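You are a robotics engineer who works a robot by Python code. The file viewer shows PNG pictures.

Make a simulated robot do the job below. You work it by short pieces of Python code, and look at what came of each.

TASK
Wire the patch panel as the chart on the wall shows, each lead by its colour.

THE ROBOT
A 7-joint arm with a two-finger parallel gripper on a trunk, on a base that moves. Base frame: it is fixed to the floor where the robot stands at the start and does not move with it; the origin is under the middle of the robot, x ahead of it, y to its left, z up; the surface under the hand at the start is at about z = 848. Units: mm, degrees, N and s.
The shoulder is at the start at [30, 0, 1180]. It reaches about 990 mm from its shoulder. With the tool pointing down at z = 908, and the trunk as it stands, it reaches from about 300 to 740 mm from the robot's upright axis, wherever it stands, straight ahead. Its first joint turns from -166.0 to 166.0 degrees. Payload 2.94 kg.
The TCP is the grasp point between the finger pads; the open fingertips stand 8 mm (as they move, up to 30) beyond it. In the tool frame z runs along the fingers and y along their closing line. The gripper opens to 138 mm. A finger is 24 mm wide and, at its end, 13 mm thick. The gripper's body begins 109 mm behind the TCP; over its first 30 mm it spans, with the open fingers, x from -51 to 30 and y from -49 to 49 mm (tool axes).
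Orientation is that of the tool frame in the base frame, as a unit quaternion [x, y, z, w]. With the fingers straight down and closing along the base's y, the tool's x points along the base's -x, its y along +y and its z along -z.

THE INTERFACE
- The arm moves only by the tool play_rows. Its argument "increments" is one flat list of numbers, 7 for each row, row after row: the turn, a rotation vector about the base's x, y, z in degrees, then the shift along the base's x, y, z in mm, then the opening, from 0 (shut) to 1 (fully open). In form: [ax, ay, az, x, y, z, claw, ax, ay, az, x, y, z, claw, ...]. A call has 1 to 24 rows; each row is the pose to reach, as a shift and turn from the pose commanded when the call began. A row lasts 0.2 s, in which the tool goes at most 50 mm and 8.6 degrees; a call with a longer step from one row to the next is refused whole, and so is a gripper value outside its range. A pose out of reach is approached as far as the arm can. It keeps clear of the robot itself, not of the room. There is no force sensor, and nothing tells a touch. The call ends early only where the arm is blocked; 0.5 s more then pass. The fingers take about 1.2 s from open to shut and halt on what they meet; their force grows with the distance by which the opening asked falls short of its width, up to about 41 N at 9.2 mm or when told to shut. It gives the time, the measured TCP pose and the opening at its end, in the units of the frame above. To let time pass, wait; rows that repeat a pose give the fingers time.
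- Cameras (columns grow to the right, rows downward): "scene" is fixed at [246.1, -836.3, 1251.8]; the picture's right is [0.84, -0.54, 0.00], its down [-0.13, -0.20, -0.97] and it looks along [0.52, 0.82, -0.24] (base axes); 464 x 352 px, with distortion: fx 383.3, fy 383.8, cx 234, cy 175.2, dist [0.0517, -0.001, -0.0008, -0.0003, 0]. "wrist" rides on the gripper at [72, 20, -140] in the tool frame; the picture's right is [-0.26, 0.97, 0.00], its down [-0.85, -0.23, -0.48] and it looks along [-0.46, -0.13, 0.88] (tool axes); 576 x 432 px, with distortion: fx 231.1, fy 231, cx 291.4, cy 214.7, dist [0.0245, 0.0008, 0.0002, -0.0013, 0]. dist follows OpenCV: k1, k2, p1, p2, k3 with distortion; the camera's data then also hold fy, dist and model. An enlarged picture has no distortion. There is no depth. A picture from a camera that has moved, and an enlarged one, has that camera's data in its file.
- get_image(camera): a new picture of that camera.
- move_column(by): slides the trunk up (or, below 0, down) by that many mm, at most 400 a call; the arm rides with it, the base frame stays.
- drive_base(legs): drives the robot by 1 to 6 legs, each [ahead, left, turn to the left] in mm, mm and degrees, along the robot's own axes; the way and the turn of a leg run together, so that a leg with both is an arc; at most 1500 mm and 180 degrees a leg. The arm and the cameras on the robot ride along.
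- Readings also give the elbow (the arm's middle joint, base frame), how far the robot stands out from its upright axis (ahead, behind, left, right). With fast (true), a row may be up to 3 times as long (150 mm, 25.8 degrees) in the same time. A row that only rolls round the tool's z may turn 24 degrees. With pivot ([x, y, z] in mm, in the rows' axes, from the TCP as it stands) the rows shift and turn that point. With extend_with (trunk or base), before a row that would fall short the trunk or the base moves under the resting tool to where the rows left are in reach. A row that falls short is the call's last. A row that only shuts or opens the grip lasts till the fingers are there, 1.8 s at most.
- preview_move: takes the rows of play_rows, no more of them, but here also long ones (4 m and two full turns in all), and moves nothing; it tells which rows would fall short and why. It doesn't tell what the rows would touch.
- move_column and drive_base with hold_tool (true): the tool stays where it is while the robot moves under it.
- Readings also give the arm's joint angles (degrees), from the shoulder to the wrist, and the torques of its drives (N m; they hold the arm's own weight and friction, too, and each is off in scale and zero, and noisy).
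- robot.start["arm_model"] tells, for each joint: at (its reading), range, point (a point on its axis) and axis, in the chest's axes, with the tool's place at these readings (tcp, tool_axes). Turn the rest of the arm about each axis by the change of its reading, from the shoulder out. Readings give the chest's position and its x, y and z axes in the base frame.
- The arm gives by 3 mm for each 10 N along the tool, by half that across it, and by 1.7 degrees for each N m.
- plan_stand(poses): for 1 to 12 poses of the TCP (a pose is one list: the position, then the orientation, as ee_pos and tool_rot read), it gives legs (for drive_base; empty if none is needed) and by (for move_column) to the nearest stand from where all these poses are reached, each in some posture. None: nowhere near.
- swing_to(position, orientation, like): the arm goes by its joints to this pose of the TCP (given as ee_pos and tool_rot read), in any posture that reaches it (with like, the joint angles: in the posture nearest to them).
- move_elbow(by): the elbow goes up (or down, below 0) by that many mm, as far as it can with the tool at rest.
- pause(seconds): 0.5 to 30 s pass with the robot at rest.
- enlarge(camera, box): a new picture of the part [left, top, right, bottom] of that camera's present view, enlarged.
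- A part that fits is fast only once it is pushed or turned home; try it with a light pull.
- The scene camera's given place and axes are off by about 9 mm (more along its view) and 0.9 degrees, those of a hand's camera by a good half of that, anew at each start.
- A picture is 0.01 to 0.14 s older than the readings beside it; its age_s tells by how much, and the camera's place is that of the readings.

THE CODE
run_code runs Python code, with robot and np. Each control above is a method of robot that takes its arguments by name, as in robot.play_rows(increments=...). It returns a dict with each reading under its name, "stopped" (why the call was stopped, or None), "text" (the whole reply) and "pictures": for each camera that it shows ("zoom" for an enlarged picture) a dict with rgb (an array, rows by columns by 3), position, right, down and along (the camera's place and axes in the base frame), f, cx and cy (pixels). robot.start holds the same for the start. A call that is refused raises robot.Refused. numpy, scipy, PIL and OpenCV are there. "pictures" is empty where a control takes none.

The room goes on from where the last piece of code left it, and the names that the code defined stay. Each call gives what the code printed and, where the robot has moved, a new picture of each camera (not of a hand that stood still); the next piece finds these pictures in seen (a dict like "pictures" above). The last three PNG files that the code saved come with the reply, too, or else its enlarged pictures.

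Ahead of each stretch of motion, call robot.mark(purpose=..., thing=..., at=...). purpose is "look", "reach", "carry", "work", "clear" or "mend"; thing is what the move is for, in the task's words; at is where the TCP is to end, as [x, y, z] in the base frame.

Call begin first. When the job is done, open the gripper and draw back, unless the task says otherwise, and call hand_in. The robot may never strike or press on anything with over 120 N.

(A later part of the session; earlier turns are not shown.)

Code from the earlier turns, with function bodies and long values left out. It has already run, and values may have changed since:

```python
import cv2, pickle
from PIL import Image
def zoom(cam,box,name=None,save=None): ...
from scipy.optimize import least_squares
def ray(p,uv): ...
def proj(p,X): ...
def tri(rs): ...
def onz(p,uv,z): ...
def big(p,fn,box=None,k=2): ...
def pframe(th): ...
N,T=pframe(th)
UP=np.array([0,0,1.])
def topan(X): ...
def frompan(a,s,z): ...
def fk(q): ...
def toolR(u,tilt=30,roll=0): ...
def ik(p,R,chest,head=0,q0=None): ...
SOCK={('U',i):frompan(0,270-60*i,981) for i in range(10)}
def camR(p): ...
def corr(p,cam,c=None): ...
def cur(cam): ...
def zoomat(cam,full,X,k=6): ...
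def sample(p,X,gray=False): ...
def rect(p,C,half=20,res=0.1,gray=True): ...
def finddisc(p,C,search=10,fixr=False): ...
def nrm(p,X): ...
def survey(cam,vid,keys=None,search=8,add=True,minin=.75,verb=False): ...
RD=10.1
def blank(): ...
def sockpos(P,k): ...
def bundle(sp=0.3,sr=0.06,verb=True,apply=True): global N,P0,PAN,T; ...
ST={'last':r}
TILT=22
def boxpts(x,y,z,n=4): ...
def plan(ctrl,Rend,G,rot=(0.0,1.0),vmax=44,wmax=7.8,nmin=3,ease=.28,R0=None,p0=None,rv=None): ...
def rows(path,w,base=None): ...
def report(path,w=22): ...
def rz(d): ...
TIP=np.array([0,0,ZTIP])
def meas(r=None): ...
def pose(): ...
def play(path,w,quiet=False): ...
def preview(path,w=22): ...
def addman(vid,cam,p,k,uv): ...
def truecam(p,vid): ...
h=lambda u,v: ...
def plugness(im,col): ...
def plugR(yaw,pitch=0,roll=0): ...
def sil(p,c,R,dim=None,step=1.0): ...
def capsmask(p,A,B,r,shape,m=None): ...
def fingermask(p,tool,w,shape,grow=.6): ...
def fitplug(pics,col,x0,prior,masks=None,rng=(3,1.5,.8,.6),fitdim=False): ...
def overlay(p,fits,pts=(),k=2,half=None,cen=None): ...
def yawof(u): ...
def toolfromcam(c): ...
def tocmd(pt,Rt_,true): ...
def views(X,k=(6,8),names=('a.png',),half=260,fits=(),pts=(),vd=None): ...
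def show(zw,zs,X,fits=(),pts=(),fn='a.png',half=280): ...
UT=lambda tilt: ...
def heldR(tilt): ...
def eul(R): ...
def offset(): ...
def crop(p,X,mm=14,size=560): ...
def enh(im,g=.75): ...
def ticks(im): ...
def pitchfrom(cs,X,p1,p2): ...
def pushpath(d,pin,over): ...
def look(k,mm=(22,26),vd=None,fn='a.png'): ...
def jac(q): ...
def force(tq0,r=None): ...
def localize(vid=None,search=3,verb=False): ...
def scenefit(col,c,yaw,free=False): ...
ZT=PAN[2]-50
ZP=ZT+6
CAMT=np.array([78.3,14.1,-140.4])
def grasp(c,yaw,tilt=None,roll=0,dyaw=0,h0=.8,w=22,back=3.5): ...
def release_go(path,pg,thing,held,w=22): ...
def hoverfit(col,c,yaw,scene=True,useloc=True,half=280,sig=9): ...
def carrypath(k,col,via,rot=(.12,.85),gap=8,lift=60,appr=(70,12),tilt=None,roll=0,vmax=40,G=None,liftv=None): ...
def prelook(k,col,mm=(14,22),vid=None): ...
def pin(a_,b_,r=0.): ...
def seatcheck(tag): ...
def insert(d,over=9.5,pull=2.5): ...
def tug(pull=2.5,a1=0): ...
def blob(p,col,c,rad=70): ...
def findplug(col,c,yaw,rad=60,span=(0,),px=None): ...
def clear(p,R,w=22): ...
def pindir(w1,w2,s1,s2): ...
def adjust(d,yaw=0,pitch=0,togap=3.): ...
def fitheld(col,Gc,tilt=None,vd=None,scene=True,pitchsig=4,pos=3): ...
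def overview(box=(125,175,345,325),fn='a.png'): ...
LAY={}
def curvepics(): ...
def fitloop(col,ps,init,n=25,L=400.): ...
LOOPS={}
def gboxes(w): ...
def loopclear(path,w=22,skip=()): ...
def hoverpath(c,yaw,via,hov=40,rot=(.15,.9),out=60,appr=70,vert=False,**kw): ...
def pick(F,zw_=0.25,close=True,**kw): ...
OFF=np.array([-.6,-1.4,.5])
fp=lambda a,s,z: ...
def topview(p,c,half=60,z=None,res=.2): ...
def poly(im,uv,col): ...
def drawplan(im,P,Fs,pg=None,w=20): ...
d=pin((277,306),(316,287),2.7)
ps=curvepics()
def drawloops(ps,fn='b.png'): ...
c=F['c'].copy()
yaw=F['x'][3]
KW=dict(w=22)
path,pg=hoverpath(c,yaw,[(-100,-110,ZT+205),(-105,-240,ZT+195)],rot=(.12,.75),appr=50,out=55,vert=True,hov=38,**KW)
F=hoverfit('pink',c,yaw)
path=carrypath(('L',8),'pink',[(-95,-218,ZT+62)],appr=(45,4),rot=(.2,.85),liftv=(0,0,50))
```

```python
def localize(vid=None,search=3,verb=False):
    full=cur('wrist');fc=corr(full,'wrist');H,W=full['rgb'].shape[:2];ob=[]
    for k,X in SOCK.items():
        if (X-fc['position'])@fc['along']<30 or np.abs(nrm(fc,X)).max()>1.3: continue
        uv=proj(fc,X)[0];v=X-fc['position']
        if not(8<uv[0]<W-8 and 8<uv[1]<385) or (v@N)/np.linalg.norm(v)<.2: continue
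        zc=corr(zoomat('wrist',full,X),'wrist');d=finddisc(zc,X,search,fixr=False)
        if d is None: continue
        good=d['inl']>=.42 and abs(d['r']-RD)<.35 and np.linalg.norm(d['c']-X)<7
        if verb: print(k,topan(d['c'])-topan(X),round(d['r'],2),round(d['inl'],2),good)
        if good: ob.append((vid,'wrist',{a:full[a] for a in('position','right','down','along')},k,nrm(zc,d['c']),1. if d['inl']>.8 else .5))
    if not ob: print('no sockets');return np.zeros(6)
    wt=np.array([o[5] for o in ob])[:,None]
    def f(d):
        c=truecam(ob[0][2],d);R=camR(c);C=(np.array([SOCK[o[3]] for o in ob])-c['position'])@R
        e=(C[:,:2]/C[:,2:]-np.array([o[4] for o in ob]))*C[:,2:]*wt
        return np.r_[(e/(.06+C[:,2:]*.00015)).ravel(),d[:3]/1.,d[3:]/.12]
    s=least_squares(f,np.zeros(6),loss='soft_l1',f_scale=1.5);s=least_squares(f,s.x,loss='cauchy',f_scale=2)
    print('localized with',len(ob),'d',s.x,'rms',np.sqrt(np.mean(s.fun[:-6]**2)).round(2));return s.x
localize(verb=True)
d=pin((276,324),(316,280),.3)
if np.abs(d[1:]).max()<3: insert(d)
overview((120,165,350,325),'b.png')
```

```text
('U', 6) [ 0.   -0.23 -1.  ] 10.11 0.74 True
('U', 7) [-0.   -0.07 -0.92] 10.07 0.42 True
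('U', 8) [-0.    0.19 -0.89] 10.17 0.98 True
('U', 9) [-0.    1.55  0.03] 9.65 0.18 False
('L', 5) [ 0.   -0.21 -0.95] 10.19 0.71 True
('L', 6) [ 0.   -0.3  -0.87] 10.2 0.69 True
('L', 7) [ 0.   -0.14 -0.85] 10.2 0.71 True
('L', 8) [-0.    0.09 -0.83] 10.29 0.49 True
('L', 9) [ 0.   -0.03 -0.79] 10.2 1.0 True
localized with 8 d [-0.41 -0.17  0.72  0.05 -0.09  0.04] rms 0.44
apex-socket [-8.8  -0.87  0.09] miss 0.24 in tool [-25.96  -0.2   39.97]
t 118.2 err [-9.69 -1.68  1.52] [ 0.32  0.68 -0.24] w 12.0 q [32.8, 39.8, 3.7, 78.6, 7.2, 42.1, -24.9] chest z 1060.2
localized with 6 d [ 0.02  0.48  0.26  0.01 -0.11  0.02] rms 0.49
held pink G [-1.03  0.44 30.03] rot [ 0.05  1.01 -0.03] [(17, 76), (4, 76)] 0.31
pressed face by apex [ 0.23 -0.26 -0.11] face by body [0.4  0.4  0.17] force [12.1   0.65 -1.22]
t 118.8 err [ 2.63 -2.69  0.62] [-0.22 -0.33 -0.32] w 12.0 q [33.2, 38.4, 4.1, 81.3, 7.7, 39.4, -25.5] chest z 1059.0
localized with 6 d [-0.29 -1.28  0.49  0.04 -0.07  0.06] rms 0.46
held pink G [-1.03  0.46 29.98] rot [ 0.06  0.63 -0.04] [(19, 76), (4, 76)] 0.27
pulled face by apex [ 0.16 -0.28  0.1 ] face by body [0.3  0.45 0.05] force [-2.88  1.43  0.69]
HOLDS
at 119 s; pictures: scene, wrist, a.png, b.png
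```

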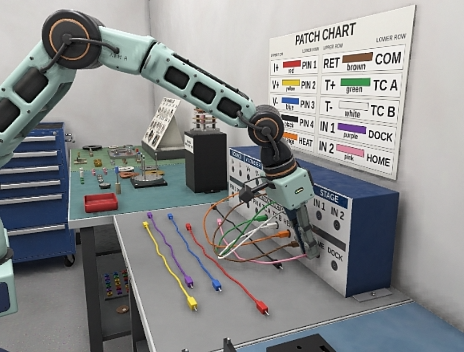

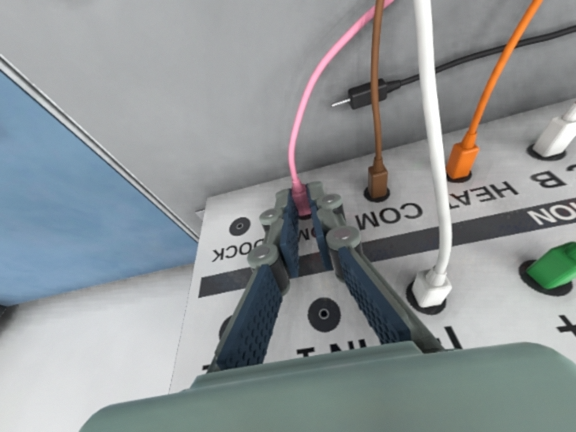

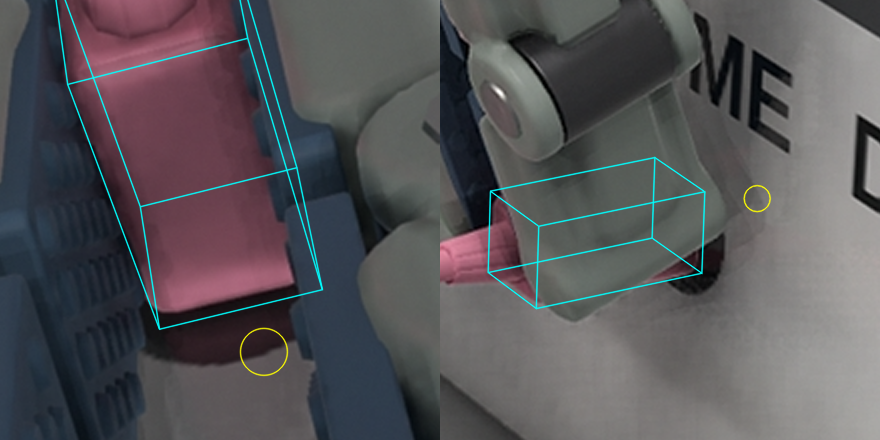

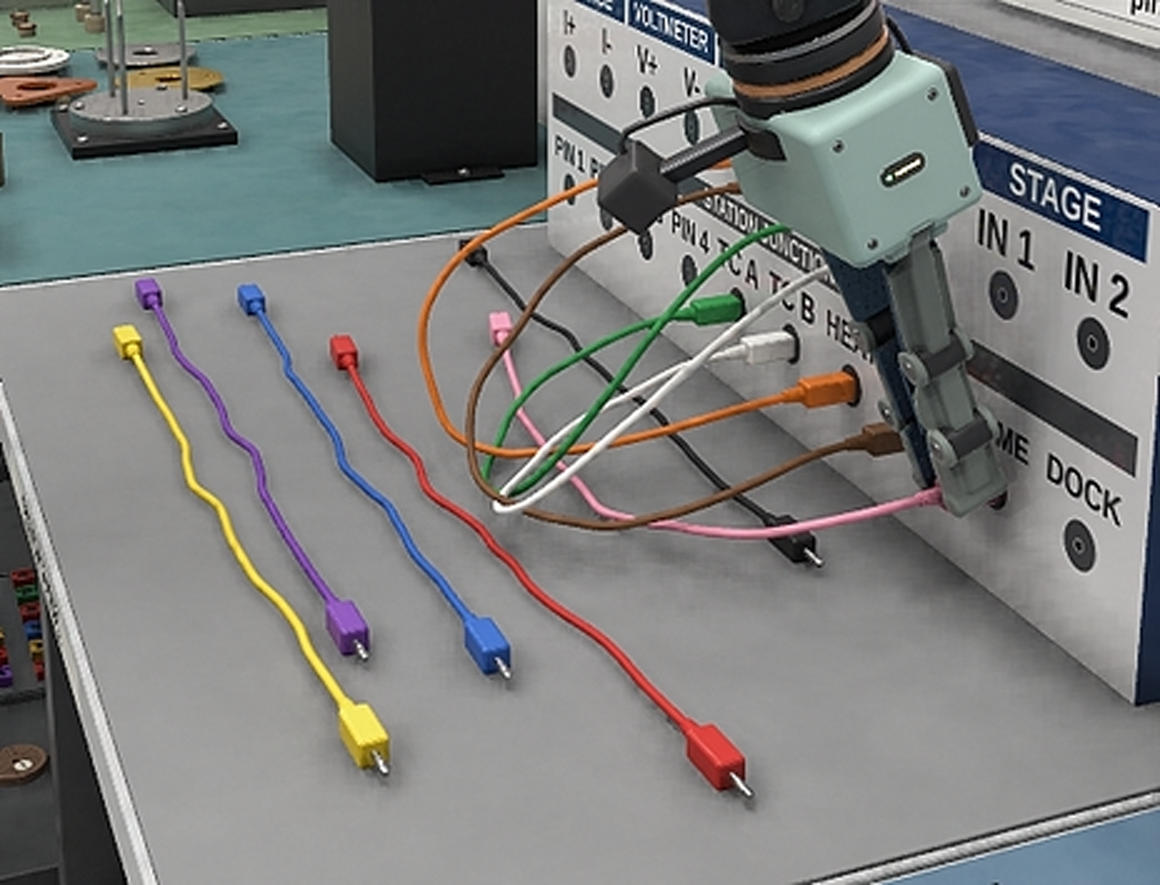

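```python
F,zs=findplug('purple',LAY[('purple','R')]['c'],yawof(-T),rad=25);c=F['c'].copy();yaw=F['x'][3];KW=dict(w=19)
path,pg=hoverpath(c,yaw,[(-130,-215,ZT+140),(-250,-170,ZT+120)],rot=(.25,.88),appr=40,out=55,vert=True,hov=38,**KW)
r=release_go(path,pg,'purple lead','pink lead',w=19)
F=hoverfit('purple',c,yaw,half=340)
```

```text
purple [-265.64 -146.78  855.56] yaw to N -89.6 0.21 [(60, 76)]
17 rows; clearance (panel,table): {'body': [25.0, 161.0], 'wrist': [89.0, 221.0], 'cam': [139.0, 157.0], 'fing': [9.0, 38.0]}
[[-20.0, -207.0, 58.0], [-38.0, -208.0, 84.0], [-72.0, -208.0, 109.0], [-98.0, -208.0, 120.0], [-117.0, -207.0, 125.0], [-134.0, -204.0, 127.0], [-149.0, -202.0, 129.0], [-164.0, -198.0, 129.0], [-178.0, -194.0, 129.0], [-192.0, -190.0, 127.0], [-206.0, -185.0, 124.0], [-220.0, -179.0, 120.0], [-234.0, -171.0, 114.0], [-248.0, -162.0, 104.0], [-260.0, -150.0, 84.0], [-265.0, -144.0, 53.0], [-265.0, -144.0, 43.0]]
loops {'green': (78, 0, 'fing'), 'orange': (94, 14, 'cam'), 'white': (22, 0, 'fing'), 'brown': (66, 14, 'fing')}
loops {'green': (77, 0, 'fing'), 'orange': (72, 0, 'cam'), 'white': (54, 0, 'fing'), 'brown': (55, 0, 'fing')}
t 123.5 err [-1.64 -2.17  0.13] [-0.1  -0.05  0.11] w 18.8 q [-1.0, 15.8, -16.5, 120.4, -25.2, 45.1, 102.7] chest z 1059.1
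no sockets
purple wrist [-264.23 -146.61  855.56] yaw -90.0 [(68, 76)] 0.36 free z -1.9
  both [-264.42 -148.99  852.98] [(68, 76), (38, 76)] 0.35
  tool-cmd [-1.08 -2.45  1.08] [-0.2   0.    0.14]
at 123 s; pictures: scene, wrist, a.png
```

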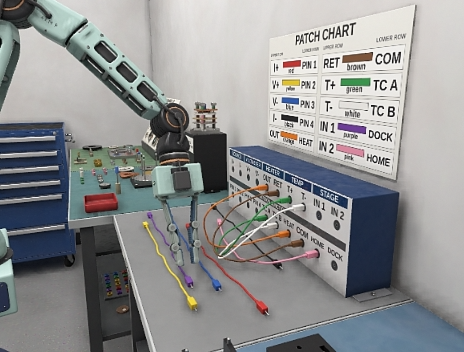

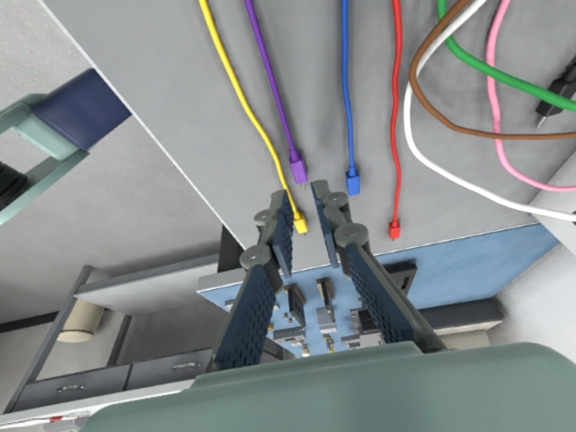

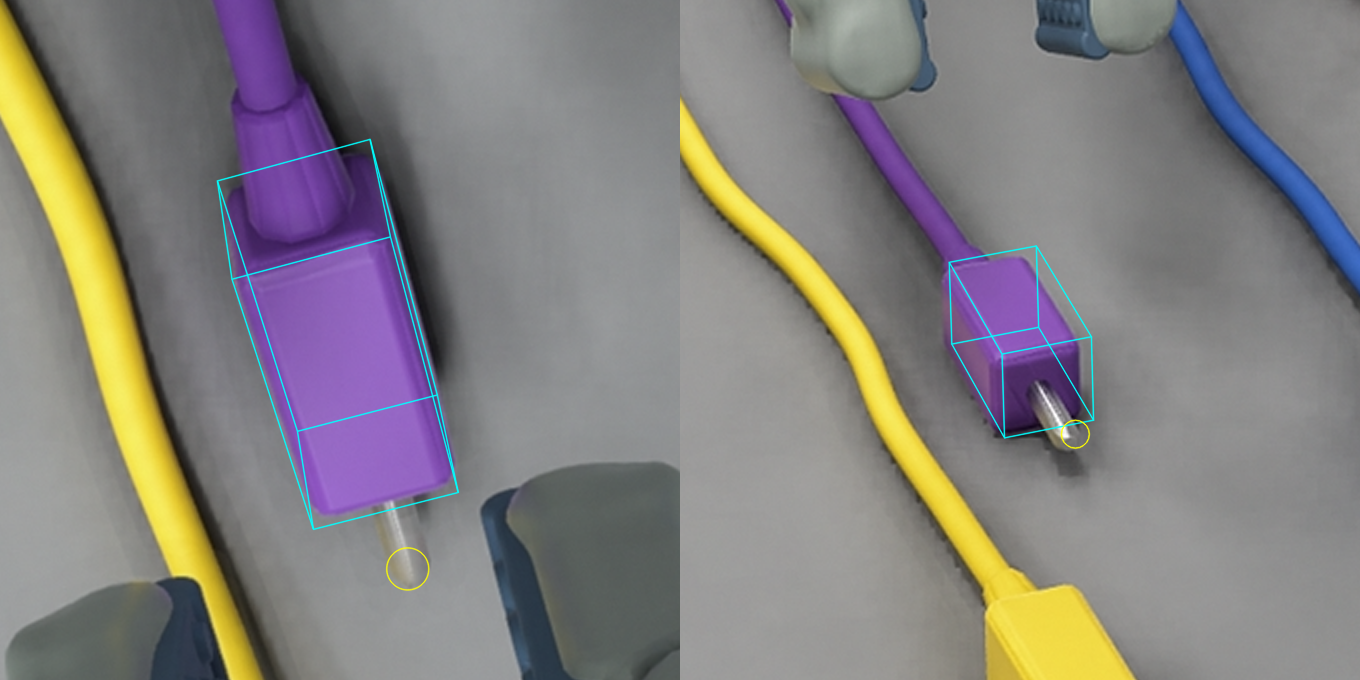

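```python
def truetool(F,zw_):
    tl=F['tool'];pc,Rc=pose();tip=tl[0]+tl[1]@TIP;dz=((pc+Rc@TIP)[2]+OFF[2]-tip[2])*(1-zw_)
    cam=tl[0]+tl[1]@CAMT;d=F['c']-cam;return (tl[0]+UP*dz,tl[1]),cam+UP*dz+d*(d[2]-dz)/d[2]
def pickaside(F,shift,h=4.8,zw_=.3,close=True):
    true,c=truetool(F,zw_);pg,Rg=grasp(c,F['x'][3],h0=h);pcg,Rcg=tocmd(pg,Rg,true);tip=pcg+Rcg@TIP;l=F['R'][:,1]*shift
    p1=plan([tip+UP*15,tip],Rcg,TIP,vmax=20,rot=(0,.6));p2=[(pcg+l*.3,Rcg),(pcg+l*.9-UP*.5,Rcg),(pcg+l-UP*(h-.6),Rcg)]
    ST['G']=np.array([-1.8,0,30.]);ws=[ST['w']]*len(p1)+[14.5]*len(p2)
    return play(p1+p2+([p2[-1]] if close else []),ws+([0] if close else []))
OFF=np.array([-1.,-1.9,1.0])
pickaside(F,+8.5)
OFFI=np.array([-.8,-2.3,1.5])
path=carrypath(('L',9),'purple',[(-235,-235,ZT+100),(-150,-275,ZT+80)],appr=(50,5),rot=(.1,.85),liftv=(0,-15,55));loopclear(path,12)
robot.mark(purpose='carry',thing='purple lead to DOCK',at=path[-1][0].tolist())
if 11<ST['last']['width']<13:
    r=play(path,0);prelook(('L',9),'purple',vid='w14')
overview((120,165,350,325),'b.png')
```

```text
t 125.9 err [-0.82 -0.37  0.42] [ 0.02 -0.07 -0.21] w 11.8 q [-0.9, 21.6, -16.5, 119.8, -24.7, 40.3, 104.8] chest z 1059.1
16 rows; clearance (panel,table): {'body': [41.0, 132.0], 'wrist': [94.0, 192.0], 'cam': [155.0, 128.0], 'fing': [25.0, 9.0]}
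[[-255.0, -147.0, 14.0], [-253.0, -159.0, 40.0], [-248.0, -178.0, 63.0], [-241.0, -195.0, 75.0], [-233.0, -211.0, 83.0], [-223.0, -226.0, 87.0], [-212.0, -238.0, 89.0], [-198.0, -248.0, 89.0], [-183.0, -256.0, 86.0], [-167.0, -262.0, 83.0], [-150.0, -266.0, 77.0], [-130.0, -268.0, 71.0], [-107.0, -269.0, 63.0], [-73.0, -268.0, 54.0], [-44.0, -268.0, 50.0], [-35.0, -268.0, 48.0]]
loops {'green': (72, 0, 'fing'), 'orange': (67, 0, 'cam'), 'white': (48, 0, 'fing'), 'brown': (50, 0, 'fing')}
t 129.6 err [-1.95 -2.33  2.1 ] [-0.35 -0.21 -0.24] w 11.8 q [43.1, 39.3, 9.4, 80.2, 5.6, 41.0, -30.3] chest z 1059.1
localized with 7 d [ 1.58  0.32  0.27  0.08 -0.03  0.06] rms 0.42
held purple G [-1.86  0.62 30.04] rot [-0.03 -0.04 -0.  ] [(21, 76), (1, 76)] 0.15
apex by body fit [-9.33  0.24  0.21] px [[296. 313.]] [[307. 270.]]
tool-cmd [-1.74 -2.43  1.61] [-0.18 -0.29 -0.17]
at 130 s; pictures: scene, wrist, a.png, b.png
```

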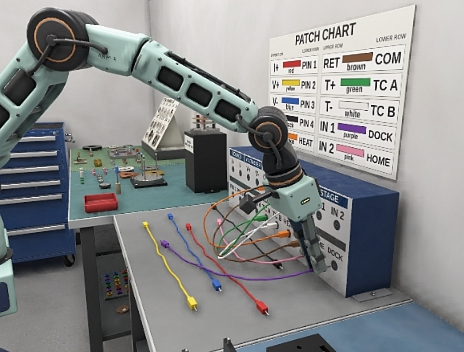

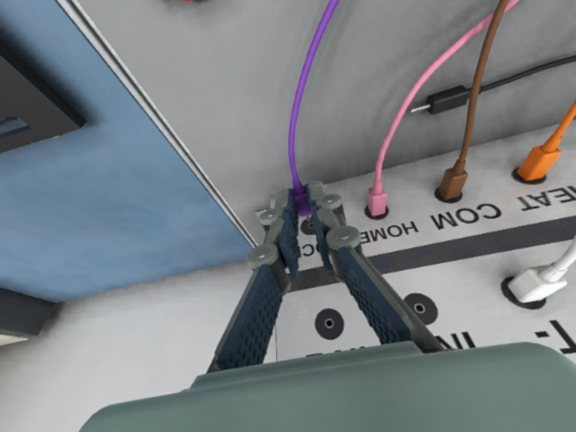

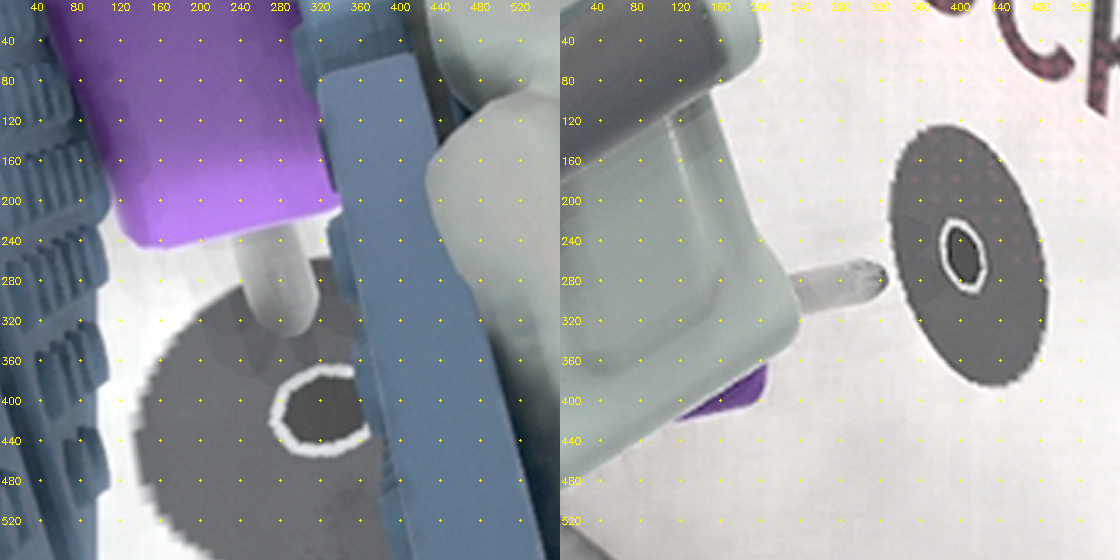

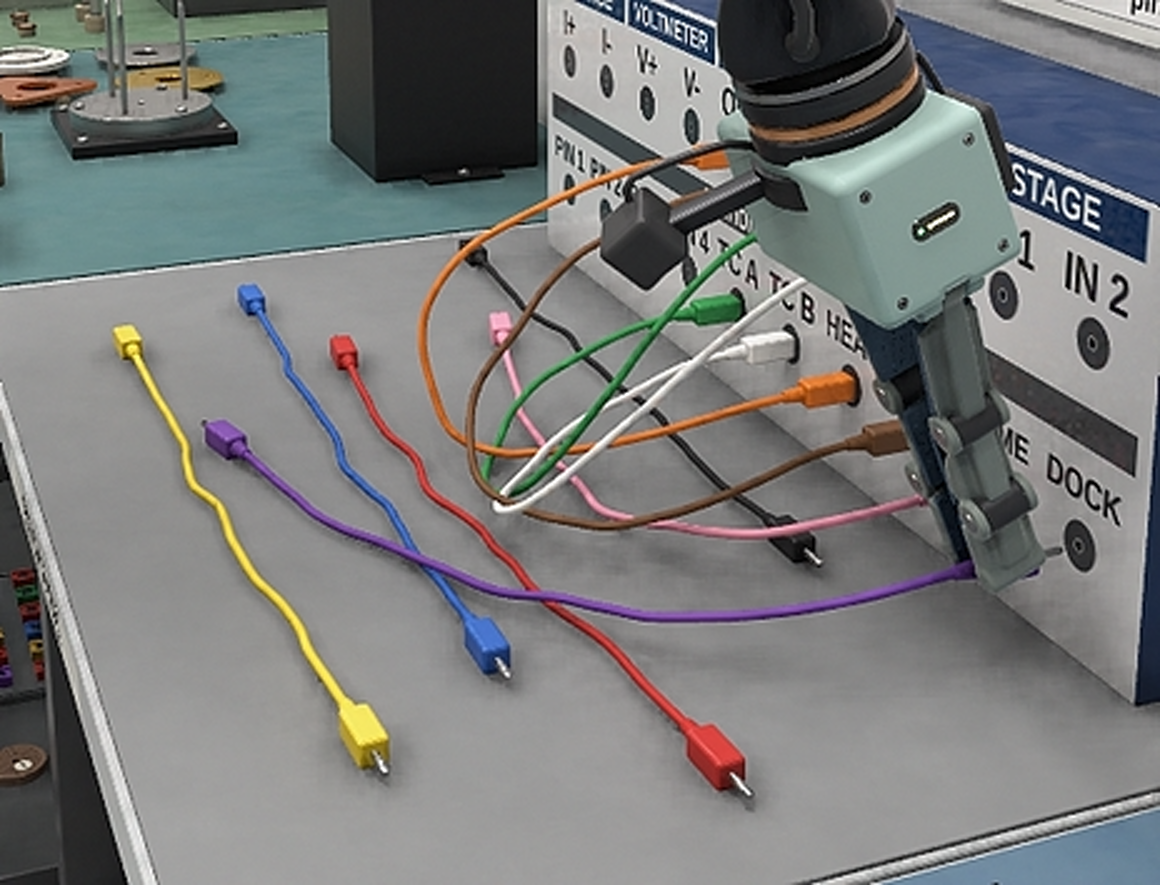

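```python
d=pin((291,328),(326,278),.3)
if np.abs(d[1:]).max()<3: insert(d)
Fp,zs=findplug('purple',frompan(-265,30,ZP),yawof(N)+105,rad=50,span=(0,10,-10));i1=overlay(zs,[Fp],half=200,cen=Fp['c'])
Fk,zs=findplug('pink',frompan(-80,160,ZP),yawof(N)+75,rad=50,span=(0,10,-10));i2=overlay(zs,[Fk],half=200,cen=Fk['c'])
Image.fromarray(np.concatenate([i1,i2],1)).save('b.png')
```

```text
apex-socket [-7.45 -0.28 -0.35] miss 0.16 in tool [-27.95   0.09  41.22]
t 131.3 err [-11.27  -0.47   1.15] [0.49 0.78 0.14] w 11.8 q [41.0, 43.6, 8.5, 71.9, 4.7, 46.0, -28.5] chest z 1060.9
localized with 6 d [ 0.63 -0.16  0.2  -0.25 -0.05 -0.07] rms 0.44
held purple G [-2.03  0.65 29.94] rot [ 0.08  0.65 -0.05] [(21, 76), (2, 76)] 0.24
pressed face by apex [ 0.94  0.01 -0.42] face by body [-0.31  0.57  0.69] force [11.44  1.59  1.73]
t 131.9 err [ 1.55 -2.08  0.85] [-0.36 -0.09 -0.13] w 11.8 q [41.4, 42.2, 8.8, 74.7, 5.0, 43.4, -28.9] chest z 1058.6
localized with 6 d [-0.8  -0.66  1.43  0.07  0.07  0.12] rms 0.53
held purple G [-2.08  0.63 29.88] rot [ 0.02  0.32 -0.01] [(22, 76), (1, 76)] 0.35
pulled face by apex [ 0.74 -0.05 -0.12] face by body [-0.51  0.49  0.71] force [-4.34  1.69  3.13]
HOLDS
purple [-268.51   48.46  855.56] yaw to N 106.7 0.15 [(66, 76)]
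pink [-88.68 156.96 855.56] yaw to N 75.0 0.31 [(62, 76)]
at 132 s; pictures: scene, wrist, a.png, b.png
```

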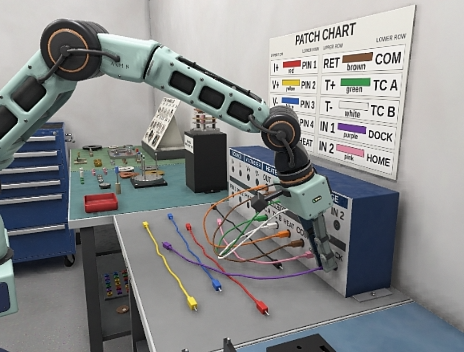

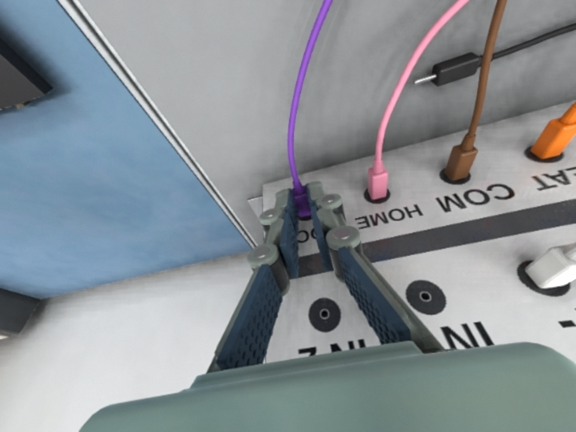

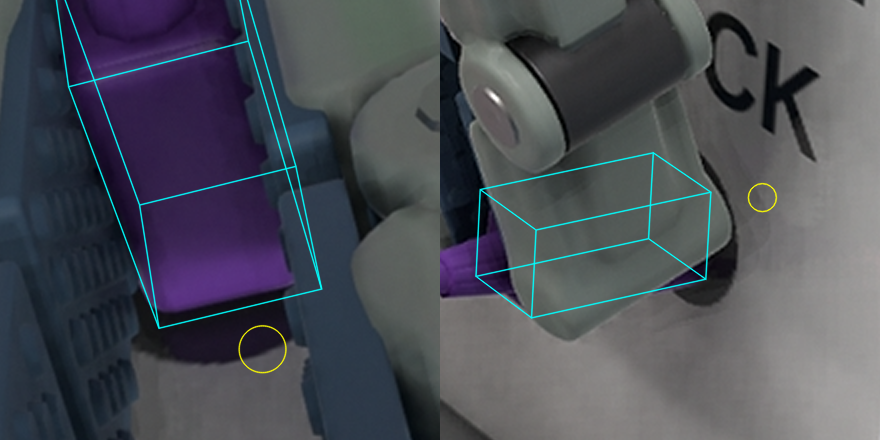

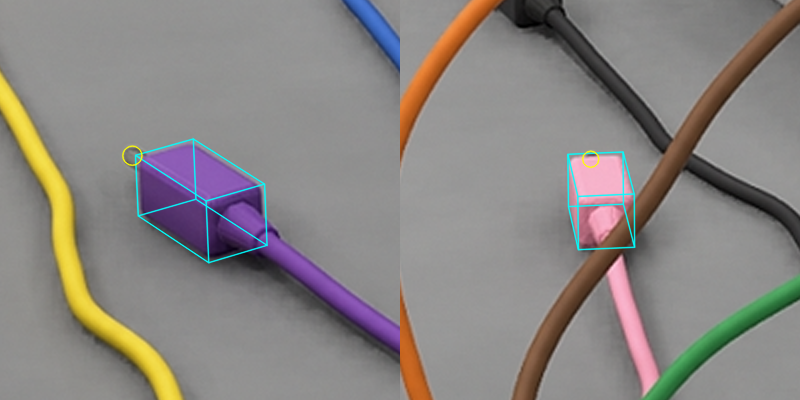

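```python
c=Fp['c'].copy();yaw=Fp['x'][3];KW=dict(w=20)
path,pg=hoverpath(c,yaw,[(-130,-250,ZT+150),(-270,-90,ZT+150)],rot=(.15,.9),appr=45,out=55,vert=False,hov=38,**KW);preview(path)
r=release_go(path,pg,'purple lead','purple lead',w=20)
F=hoverfit('purple',c,yaw,half=340)
```

```text
19 rows; clearance (panel,table): {'body': [27.0, 158.0], 'wrist': [90.0, 218.0], 'cam': [141.0, 153.0], 'fing': [11.0, 35.0]}
[[-22.0, -267.0, 58.0], [-40.0, -265.0, 85.0], [-72.0, -257.0, 112.0], [-103.0, -244.0, 128.0], [-127.0, -230.0, 136.0], [-148.0, -215.0, 141.0], [-166.0, -200.0, 144.0], [-182.0, -184.0, 146.0], [-196.0, -168.0, 146.0], [-209.0, -151.0, 145.0], [-222.0, -133.0, 143.0], [-232.0, -114.0, 140.0], [-242.0, -94.0, 134.0], [-249.0, -72.0, 127.0], [-255.0, -48.0, 116.0], [-259.0, -20.0, 101.0], [-261.0, 12.0, 75.0], [-262.0, 31.0, 49.0], [-263.0, 35.0, 40.0]]
loops {'green': (87, 12, 'tip'), 'orange': (40, 16, 'fing'), 'white': (61, 2, 'tip'), 'brown': (72, 14, 'fing')}
loops {'green': (84, 0, 'cam'), 'orange': (41, 0, 'fing'), 'white': (89, 0, 'cam'), 'brown': (66, 0, 'body')}
every row is in reach
t 136.7 err [-0.74 -0.69 -0.6 ] [-0.13  0.32  0.21] w 19.4 q [50.5, 25.4, 38.6, 112.4, 5.9, 55.6, -114.2] chest z 1060.1
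localized with 3 d [ 0.04  2.51  0.62 -0.03 -0.03  0.06] rms 0.25
purple wrist [-268.07   47.79  855.56] yaw 106.3 [(68, 76)] 0.55 free z -4.3
  both [-268.34   48.8   855.08] [(68, 76), (66, 76)] 0.5
  tool-cmd [-1.53 -0.46 -0.41] [-0.09  0.21  0.26]
at 137 s; pictures: scene, wrist, a.png
```

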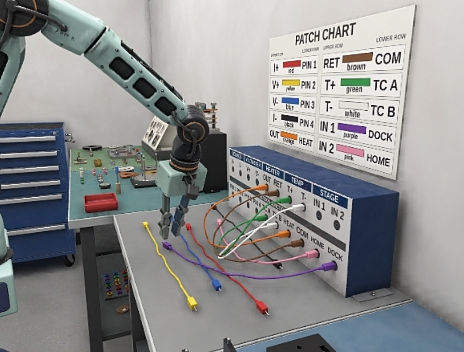

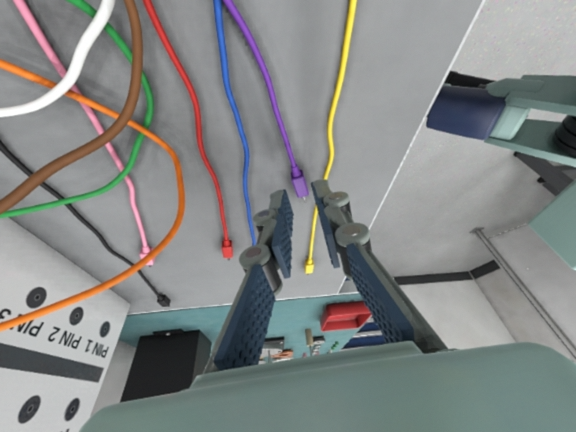

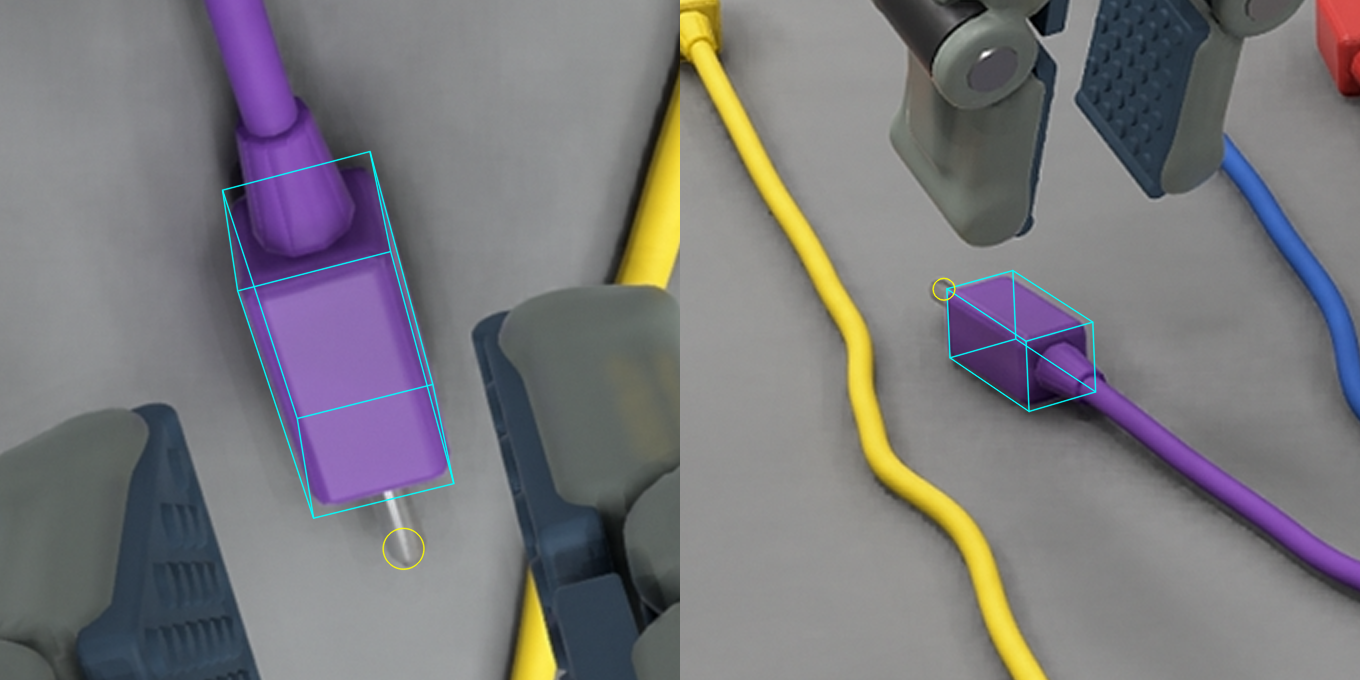

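```python
pick(F,zw_=.6,w=20)
OFFI=np.array([-.9,-2.,.7])
path=carrypath(('U',8),'purple',[(-265,-60,ZT+140),(-205,-205,ZT+165)],appr=(70,6),rot=(.08,.82),liftv=(3,-18,50));loopclear(path,12)
robot.mark(purpose='carry',thing='purple lead to IN 1',at=path[-1][0].tolist())
if 11<ST['last']['width']<13:
    r=play(path,0);prelook(('U',8),'purple',vid='w15')
overview((120,165,350,325),'b.png')
```

```text
4 rows; clearance (panel,table): {'body': [188.0, 123.0], 'wrist': [188.0, 183.0], 'cam': [211.0, 119.0], 'fing': [212.0, 1.0]}
dz 0.56 G [-1.77  0.   29.96]
t 138.5 err [ 0.33 -0.81  1.  ] [-0.19 -0.29  0.05] w 12.0 q [48.7, 28.1, 37.7, 115.5, 5.1, 49.0, -113.2] chest z 1060.1
19 rows; clearance (panel,table): {'body': [90.0, 132.0], 'wrist': [161.0, 192.0], 'cam': [166.0, 128.0], 'fing': [25.0, 10.0]}
[[-266.0, 45.0, 15.0], [-265.0, 31.0, 41.0], [-263.0, 8.0, 70.0], [-262.0, -12.0, 89.0], [-260.0, -32.0, 105.0], [-257.0, -50.0, 117.0], [-253.0, -69.0, 127.0], [-248.0, -87.0, 135.0], [-243.0, -105.0, 142.0], [-235.0, -123.0, 147.0], [-226.0, -141.0, 151.0], [-214.0, -159.0, 154.0], [-198.0, -175.0, 155.0], [-177.0, -189.0, 154.0], [-150.0, -199.0, 150.0], [-112.0, -206.0, 144.0], [-73.0, -208.0, 138.0], [-44.0, -208.0, 135.0], [-34.0, -208.0, 134.0]]
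loops {'green': (87, 18, 'fing'), 'orange': (44, 0, 'fing'), 'white': (32, 18, 'fing'), 'brown': (71, 0, 'body')}
t 142.8 err [-0.93 -0.19  0.73] [-0.19 -0.22  0.14] w 12.0 q [43.4, 31.4, 17.8, 80.0, -2.4, 48.7, -18.8] chest z 1060.7
localized with 10 d [ 0.94 -0.18  0.5   0.03 -0.02 -0.09] rms 0.27
held purple G [-1.15  0.69 30.06] rot [ 0.27 -0.24 -0.07] [(23, 76), (5, 76)] 0.25
apex by body fit [-8.54  2.02  0.58] px [[334. 320.]] [[303. 260.]]
tool-cmd [-0.21 -1.05  1.57] [-0.07 -0.31  0.3 ]
at 143 s; pictures: scene, wrist, a.png, b.png
```

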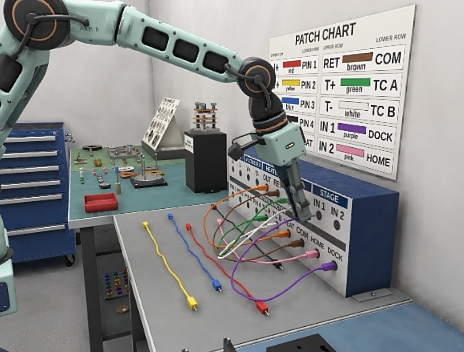

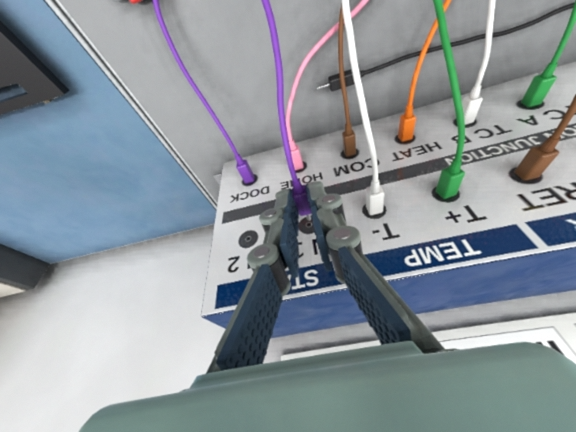

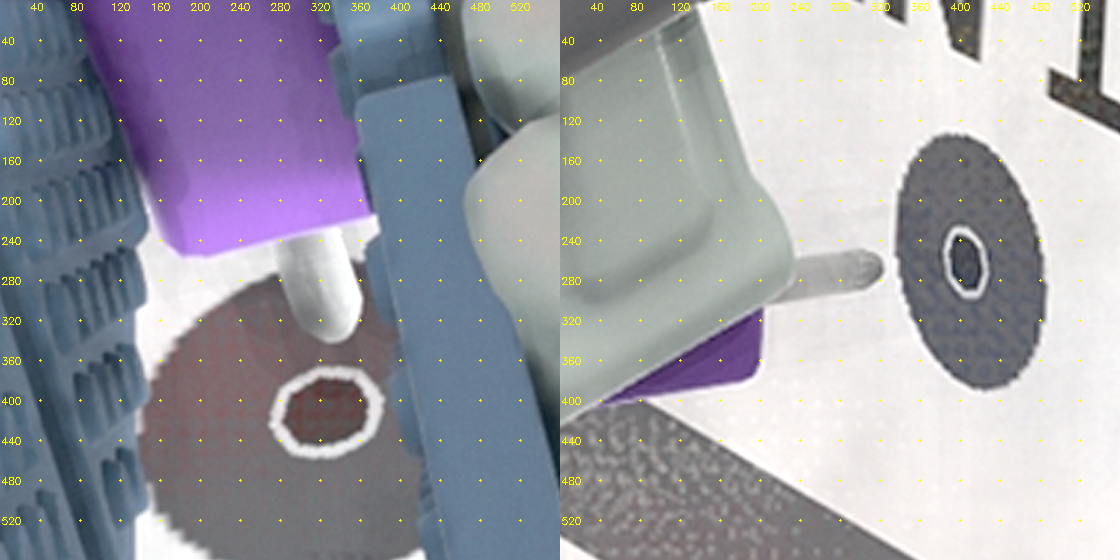

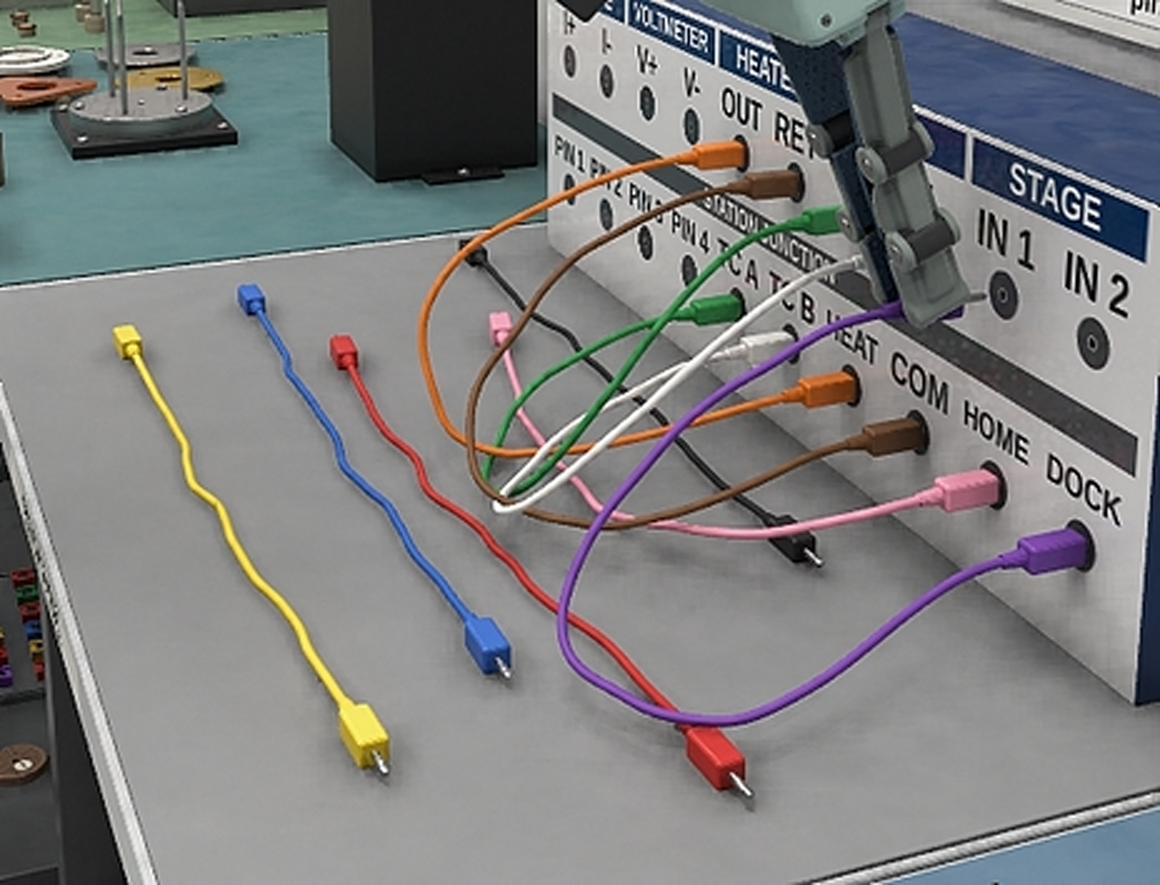

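```python
d=pin((333,334),(321,267),.3)
if np.abs(d[1:]).max()<3: insert(d)
ps=curvepics()
LOOPS['purple']=fitloop('purple',ps,[(-110,-272,28),(-170,-265,10),(-205,-235,40),(-175,-210,85),(-110,-208,120)]);drawloops(ps)
print([(topan(x)-[0,0,ZT]).round().astype(int).tolist() for x in LOOPS['purple']])
c=Fk['c'].copy();yaw=Fk['x'][3];KW=dict(w=20)
path,pg=hoverpath(c,yaw,[(-100,-130,ZT+215),(-100,110,ZT+205)],rot=(.1,.8),appr=55,out=55,vert=True,hov=38,**KW)
```

```text
apex-socket [-6.64  1.72 -0.02] miss 0.16 in tool [-27.2    0.51  41.36]
t 144.4 err [-9.1   1.1   1.31] [ 0.42  0.79 -0.1 ] w 12.0 q [40.8, 36.1, 16.7, 71.9, -3.7, 53.3, -17.2] chest z 1060.9
localized with 10 d [-1.49  0.46 -0.15  0.    0.05  0.01] rms 0.28
held purple G [-1.47  0.67 30.14] rot [ 0.23  0.62 -0.09] [(22, 76), (5, 76)] 0.36
pressed face by apex [ 0.42  0.04 -0.24] face by body [-0.63  0.24  0.89] force [11.01 -1.41 -0.7 ]
t 145.1 err [ 3.81 -0.81  0.71] [ 0.09 -0.36 -0.15] w 12.0 q [41.7, 34.5, 17.1, 74.8, -3.0, 50.5, -17.7] chest z 1059.1
localized with 10 d [-0.34  0.55  0.32  0.07 -0.   -0.06] rms 0.25
held purple G [-1.31  0.69 30.06] rot [ 0.27  0.22 -0.08] [(23, 76), (5, 76)] 0.25
pulled face by apex [ 0.37  0.06 -0.03] face by body [-0.88  0.31  0.65] force [-4.59 -1.83  1.28]
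HOLDS
localized with 10 d [-0.34  0.55  0.32  0.07 -0.   -0.06] rms 0.25
[[-36, -270, 50], [-52, -271, 48], [-68, -273, 43], [-84, -275, 38], [-99, -277, 32], [-115, -278, 25], [-130, -277, 19], [-146, -274, 15], [-160, -267, 13], [-173, -258, 13], [-183, -245, 17], [-188, -232, 23], [-188, -218, 32], [-182, -207, 42], [-172, -200, 52], [-160, -195, 62], [-148, -193, 72], [-135, -193, 83], [-122, -194, 93], [-109, -196, 103], [-96, -200, 112], [-82, -204, 120], [-68, -207, 127], [-52, -209, 132], [-36, -210, 135]]
16 rows; clearance (panel,table): {'body': [48.0, 160.0], 'wrist': [75.0, 221.0], 'cam': [115.0, 156.0], 'fing': [11.0, 38.0]}
[[-22.0, -209.0, 143.0], [-38.0, -200.0, 170.0], [-60.0, -172.0, 192.0], [-76.0, -136.0, 202.0], [-86.0, -104.0, 206.0], [-92.0, -73.0, 208.0], [-95.0, -44.0, 208.0], [-98.0, -15.0, 206.0], [-98.0, 14.0, 202.0], [-98.0, 45.0, 195.0], [-97.0, 78.0, 182.0], [-95.0, 112.0, 158.0], [-92.0, 137.0, 124.0], [-89.0, 153.0, 84.0], [-89.0, 157.0, 53.0], [-88.0, 157.0, 42.0]]
loops {'green': (77, 1, 'tip'), 'orange': (40, 13, 'cam'), 'white': (56, 0, 'tip'), 'brown': (53, 13, 'cam'), 'purple': (57, 0, 'tip')}
loops {'green': (77, 0, 'fing'), 'orange': (8, 0, 'cam'), 'white': (88, 0, 'cam'), 'brown': (29, 0, 'cam'), 'purple': (192, 0, 'cam')}
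at 145 s; pictures: scene, wrist, a.png, b.png
```

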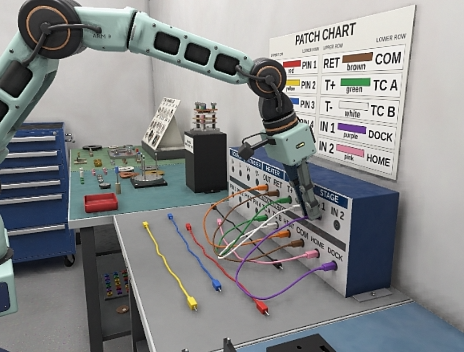

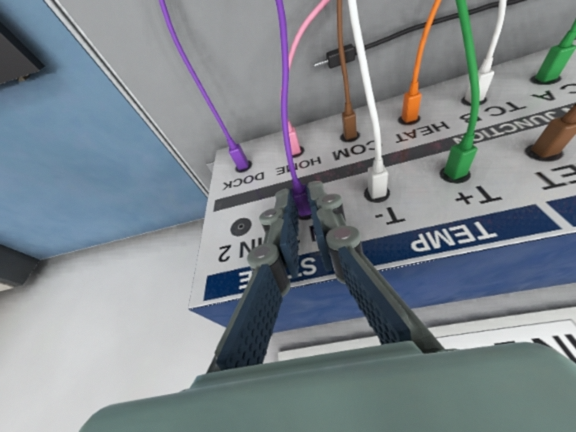

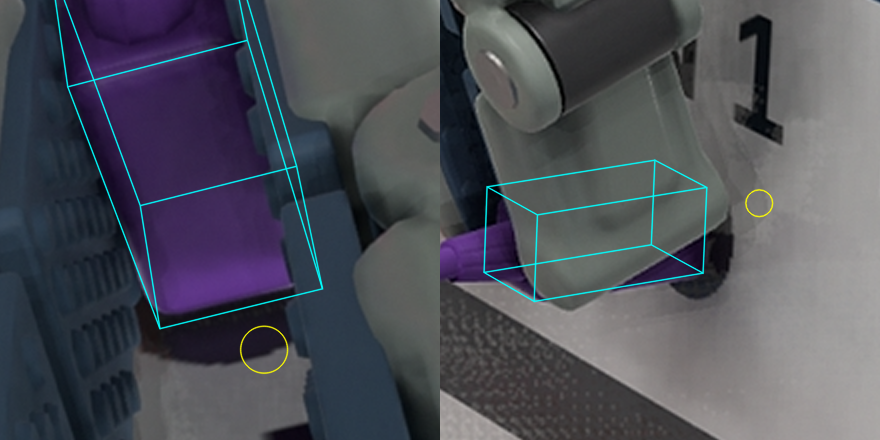

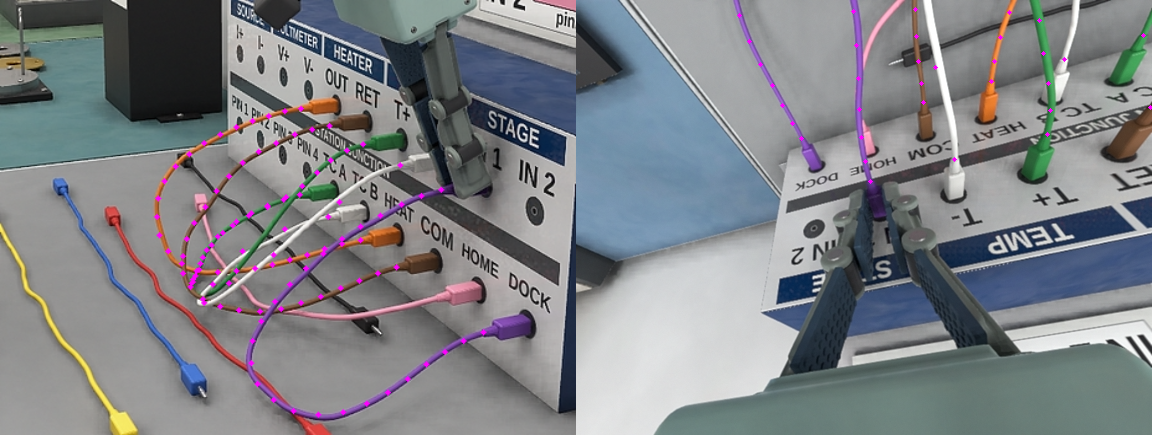

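```python
r=release_go(path,pg,'pink lead','purple lead',w=20)
F=hoverfit('pink',c,yaw)
```

```text
t 149.4 err [-1.35 -2.28  1.23] [-0.13 -0.09  0.02] w 19.6 q [29.4, 40.5, 37.3, 87.6, -4.2, 48.9, -63.9] chest z 1059.5
localized with 6 d [0.45 0.77 0.66 0.04 0.05 0.06] rms 0.28
pink wrist [-88.73 156.53 855.56] yaw 76.2 [(68, 76)] 0.71 free z 4.6
  both [-88.88 156.44 855.66] [(68, 76), (61, 76)] 0.58
  tool-cmd [-1.59 -1.79  1.33] [-0.01 -0.04  0.15]
at 149 s; pictures: scene, wrist, a.png
```

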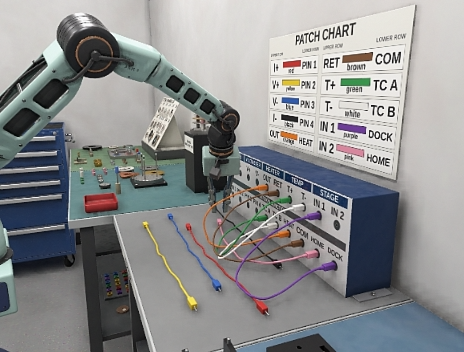

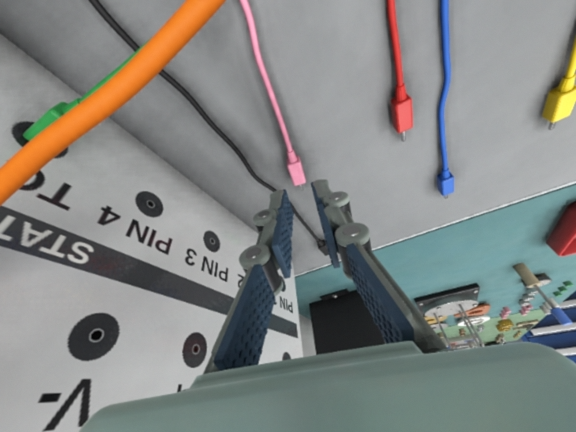

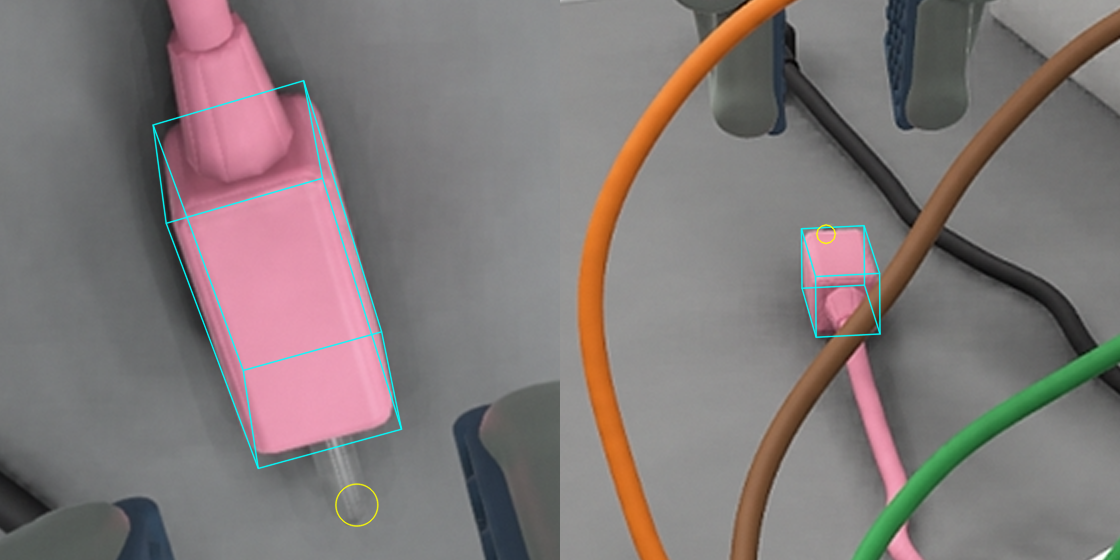

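```python
pick(F,zw_=.7,w=20)
G=ST['G'];pc,Rc=pose();g0=pc+Rc@G
path=plan([g0+UP*36,fp(-190,142,32),fp(-305,50,32),fp(-345,-75,48)],toolR(rz(76)@N),G,vmax=36);report(path,12);loopclear(path,12)
A=SOCK[('L',8)]-N*36;print([((topan(p+R@G)-[0,0,ZT]).round().tolist(),round(np.linalg.norm(p+R@(G-UT(TILT)*23)-A))) for p,R in path])
robot.mark(purpose='carry',thing='pink lead to IN 2',at=(SOCK[('U',9)]-N*13-toolR(N)@G).tolist())
if 11<ST['last']['width']<13:
    r=play(path,0)
overview((120,165,350,325),'b.png')
```

```text
4 rows; clearance (panel,table): {'body': [47.0, 122.0], 'wrist': [56.0, 182.0], 'cam': [113.0, 118.0], 'fing': [55.0, -0.0]}
dz -0.1 G [-1.77  0.   29.95]
t 151.3 err [-2.1  -1.68  2.46] [-0.18 -0.1  -0.2 ] w 11.8 q [28.8, 43.8, 36.3, 88.8, -5.5, 45.1, -65.2] chest z 1059.5
13 rows; clearance (panel,table): {'body': [48.0, 131.0], 'wrist': [60.0, 191.0], 'cam': [114.0, 126.0], 'fing': [60.0, 8.0]}
loops {'green': (82, 0, 'fing'), 'orange': (13, 0, 'cam'), 'white': (94, 0, 'cam'), 'brown': (32, 0, 'cam'), 'purple': (170, 12, 'fing')}
[([-89.0, 158.0, 14.0], 353), ([-107.0, 154.0, 31.0], 351), ([-140.0, 145.0, 36.0], 350), ([-173.0, 132.0, 35.0], 351), ([-205.0, 117.0, 34.0], 352), ([-234.0, 98.0, 33.0], 352), ([-261.0, 76.0, 34.0], 350), ([-284.0, 49.0, 35.0], 347), ([-303.0, 20.0, 37.0], 344), ([-320.0, -10.0, 40.0], 340), ([-333.0, -42.0, 44.0], 336), ([-342.0, -67.0, 47.0], 335), ([-345.0, -75.0, 48.0], 334)]
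t 154.3 err [-1.28 -2.03  2.39] [-0.01 -0.03  0.27] w 11.8 q [100.3, 20.3, 59.2, 128.4, 14.4, 51.3, -117.7] chest z 1059.2
at 154 s; pictures: scene, wrist, b.png
```

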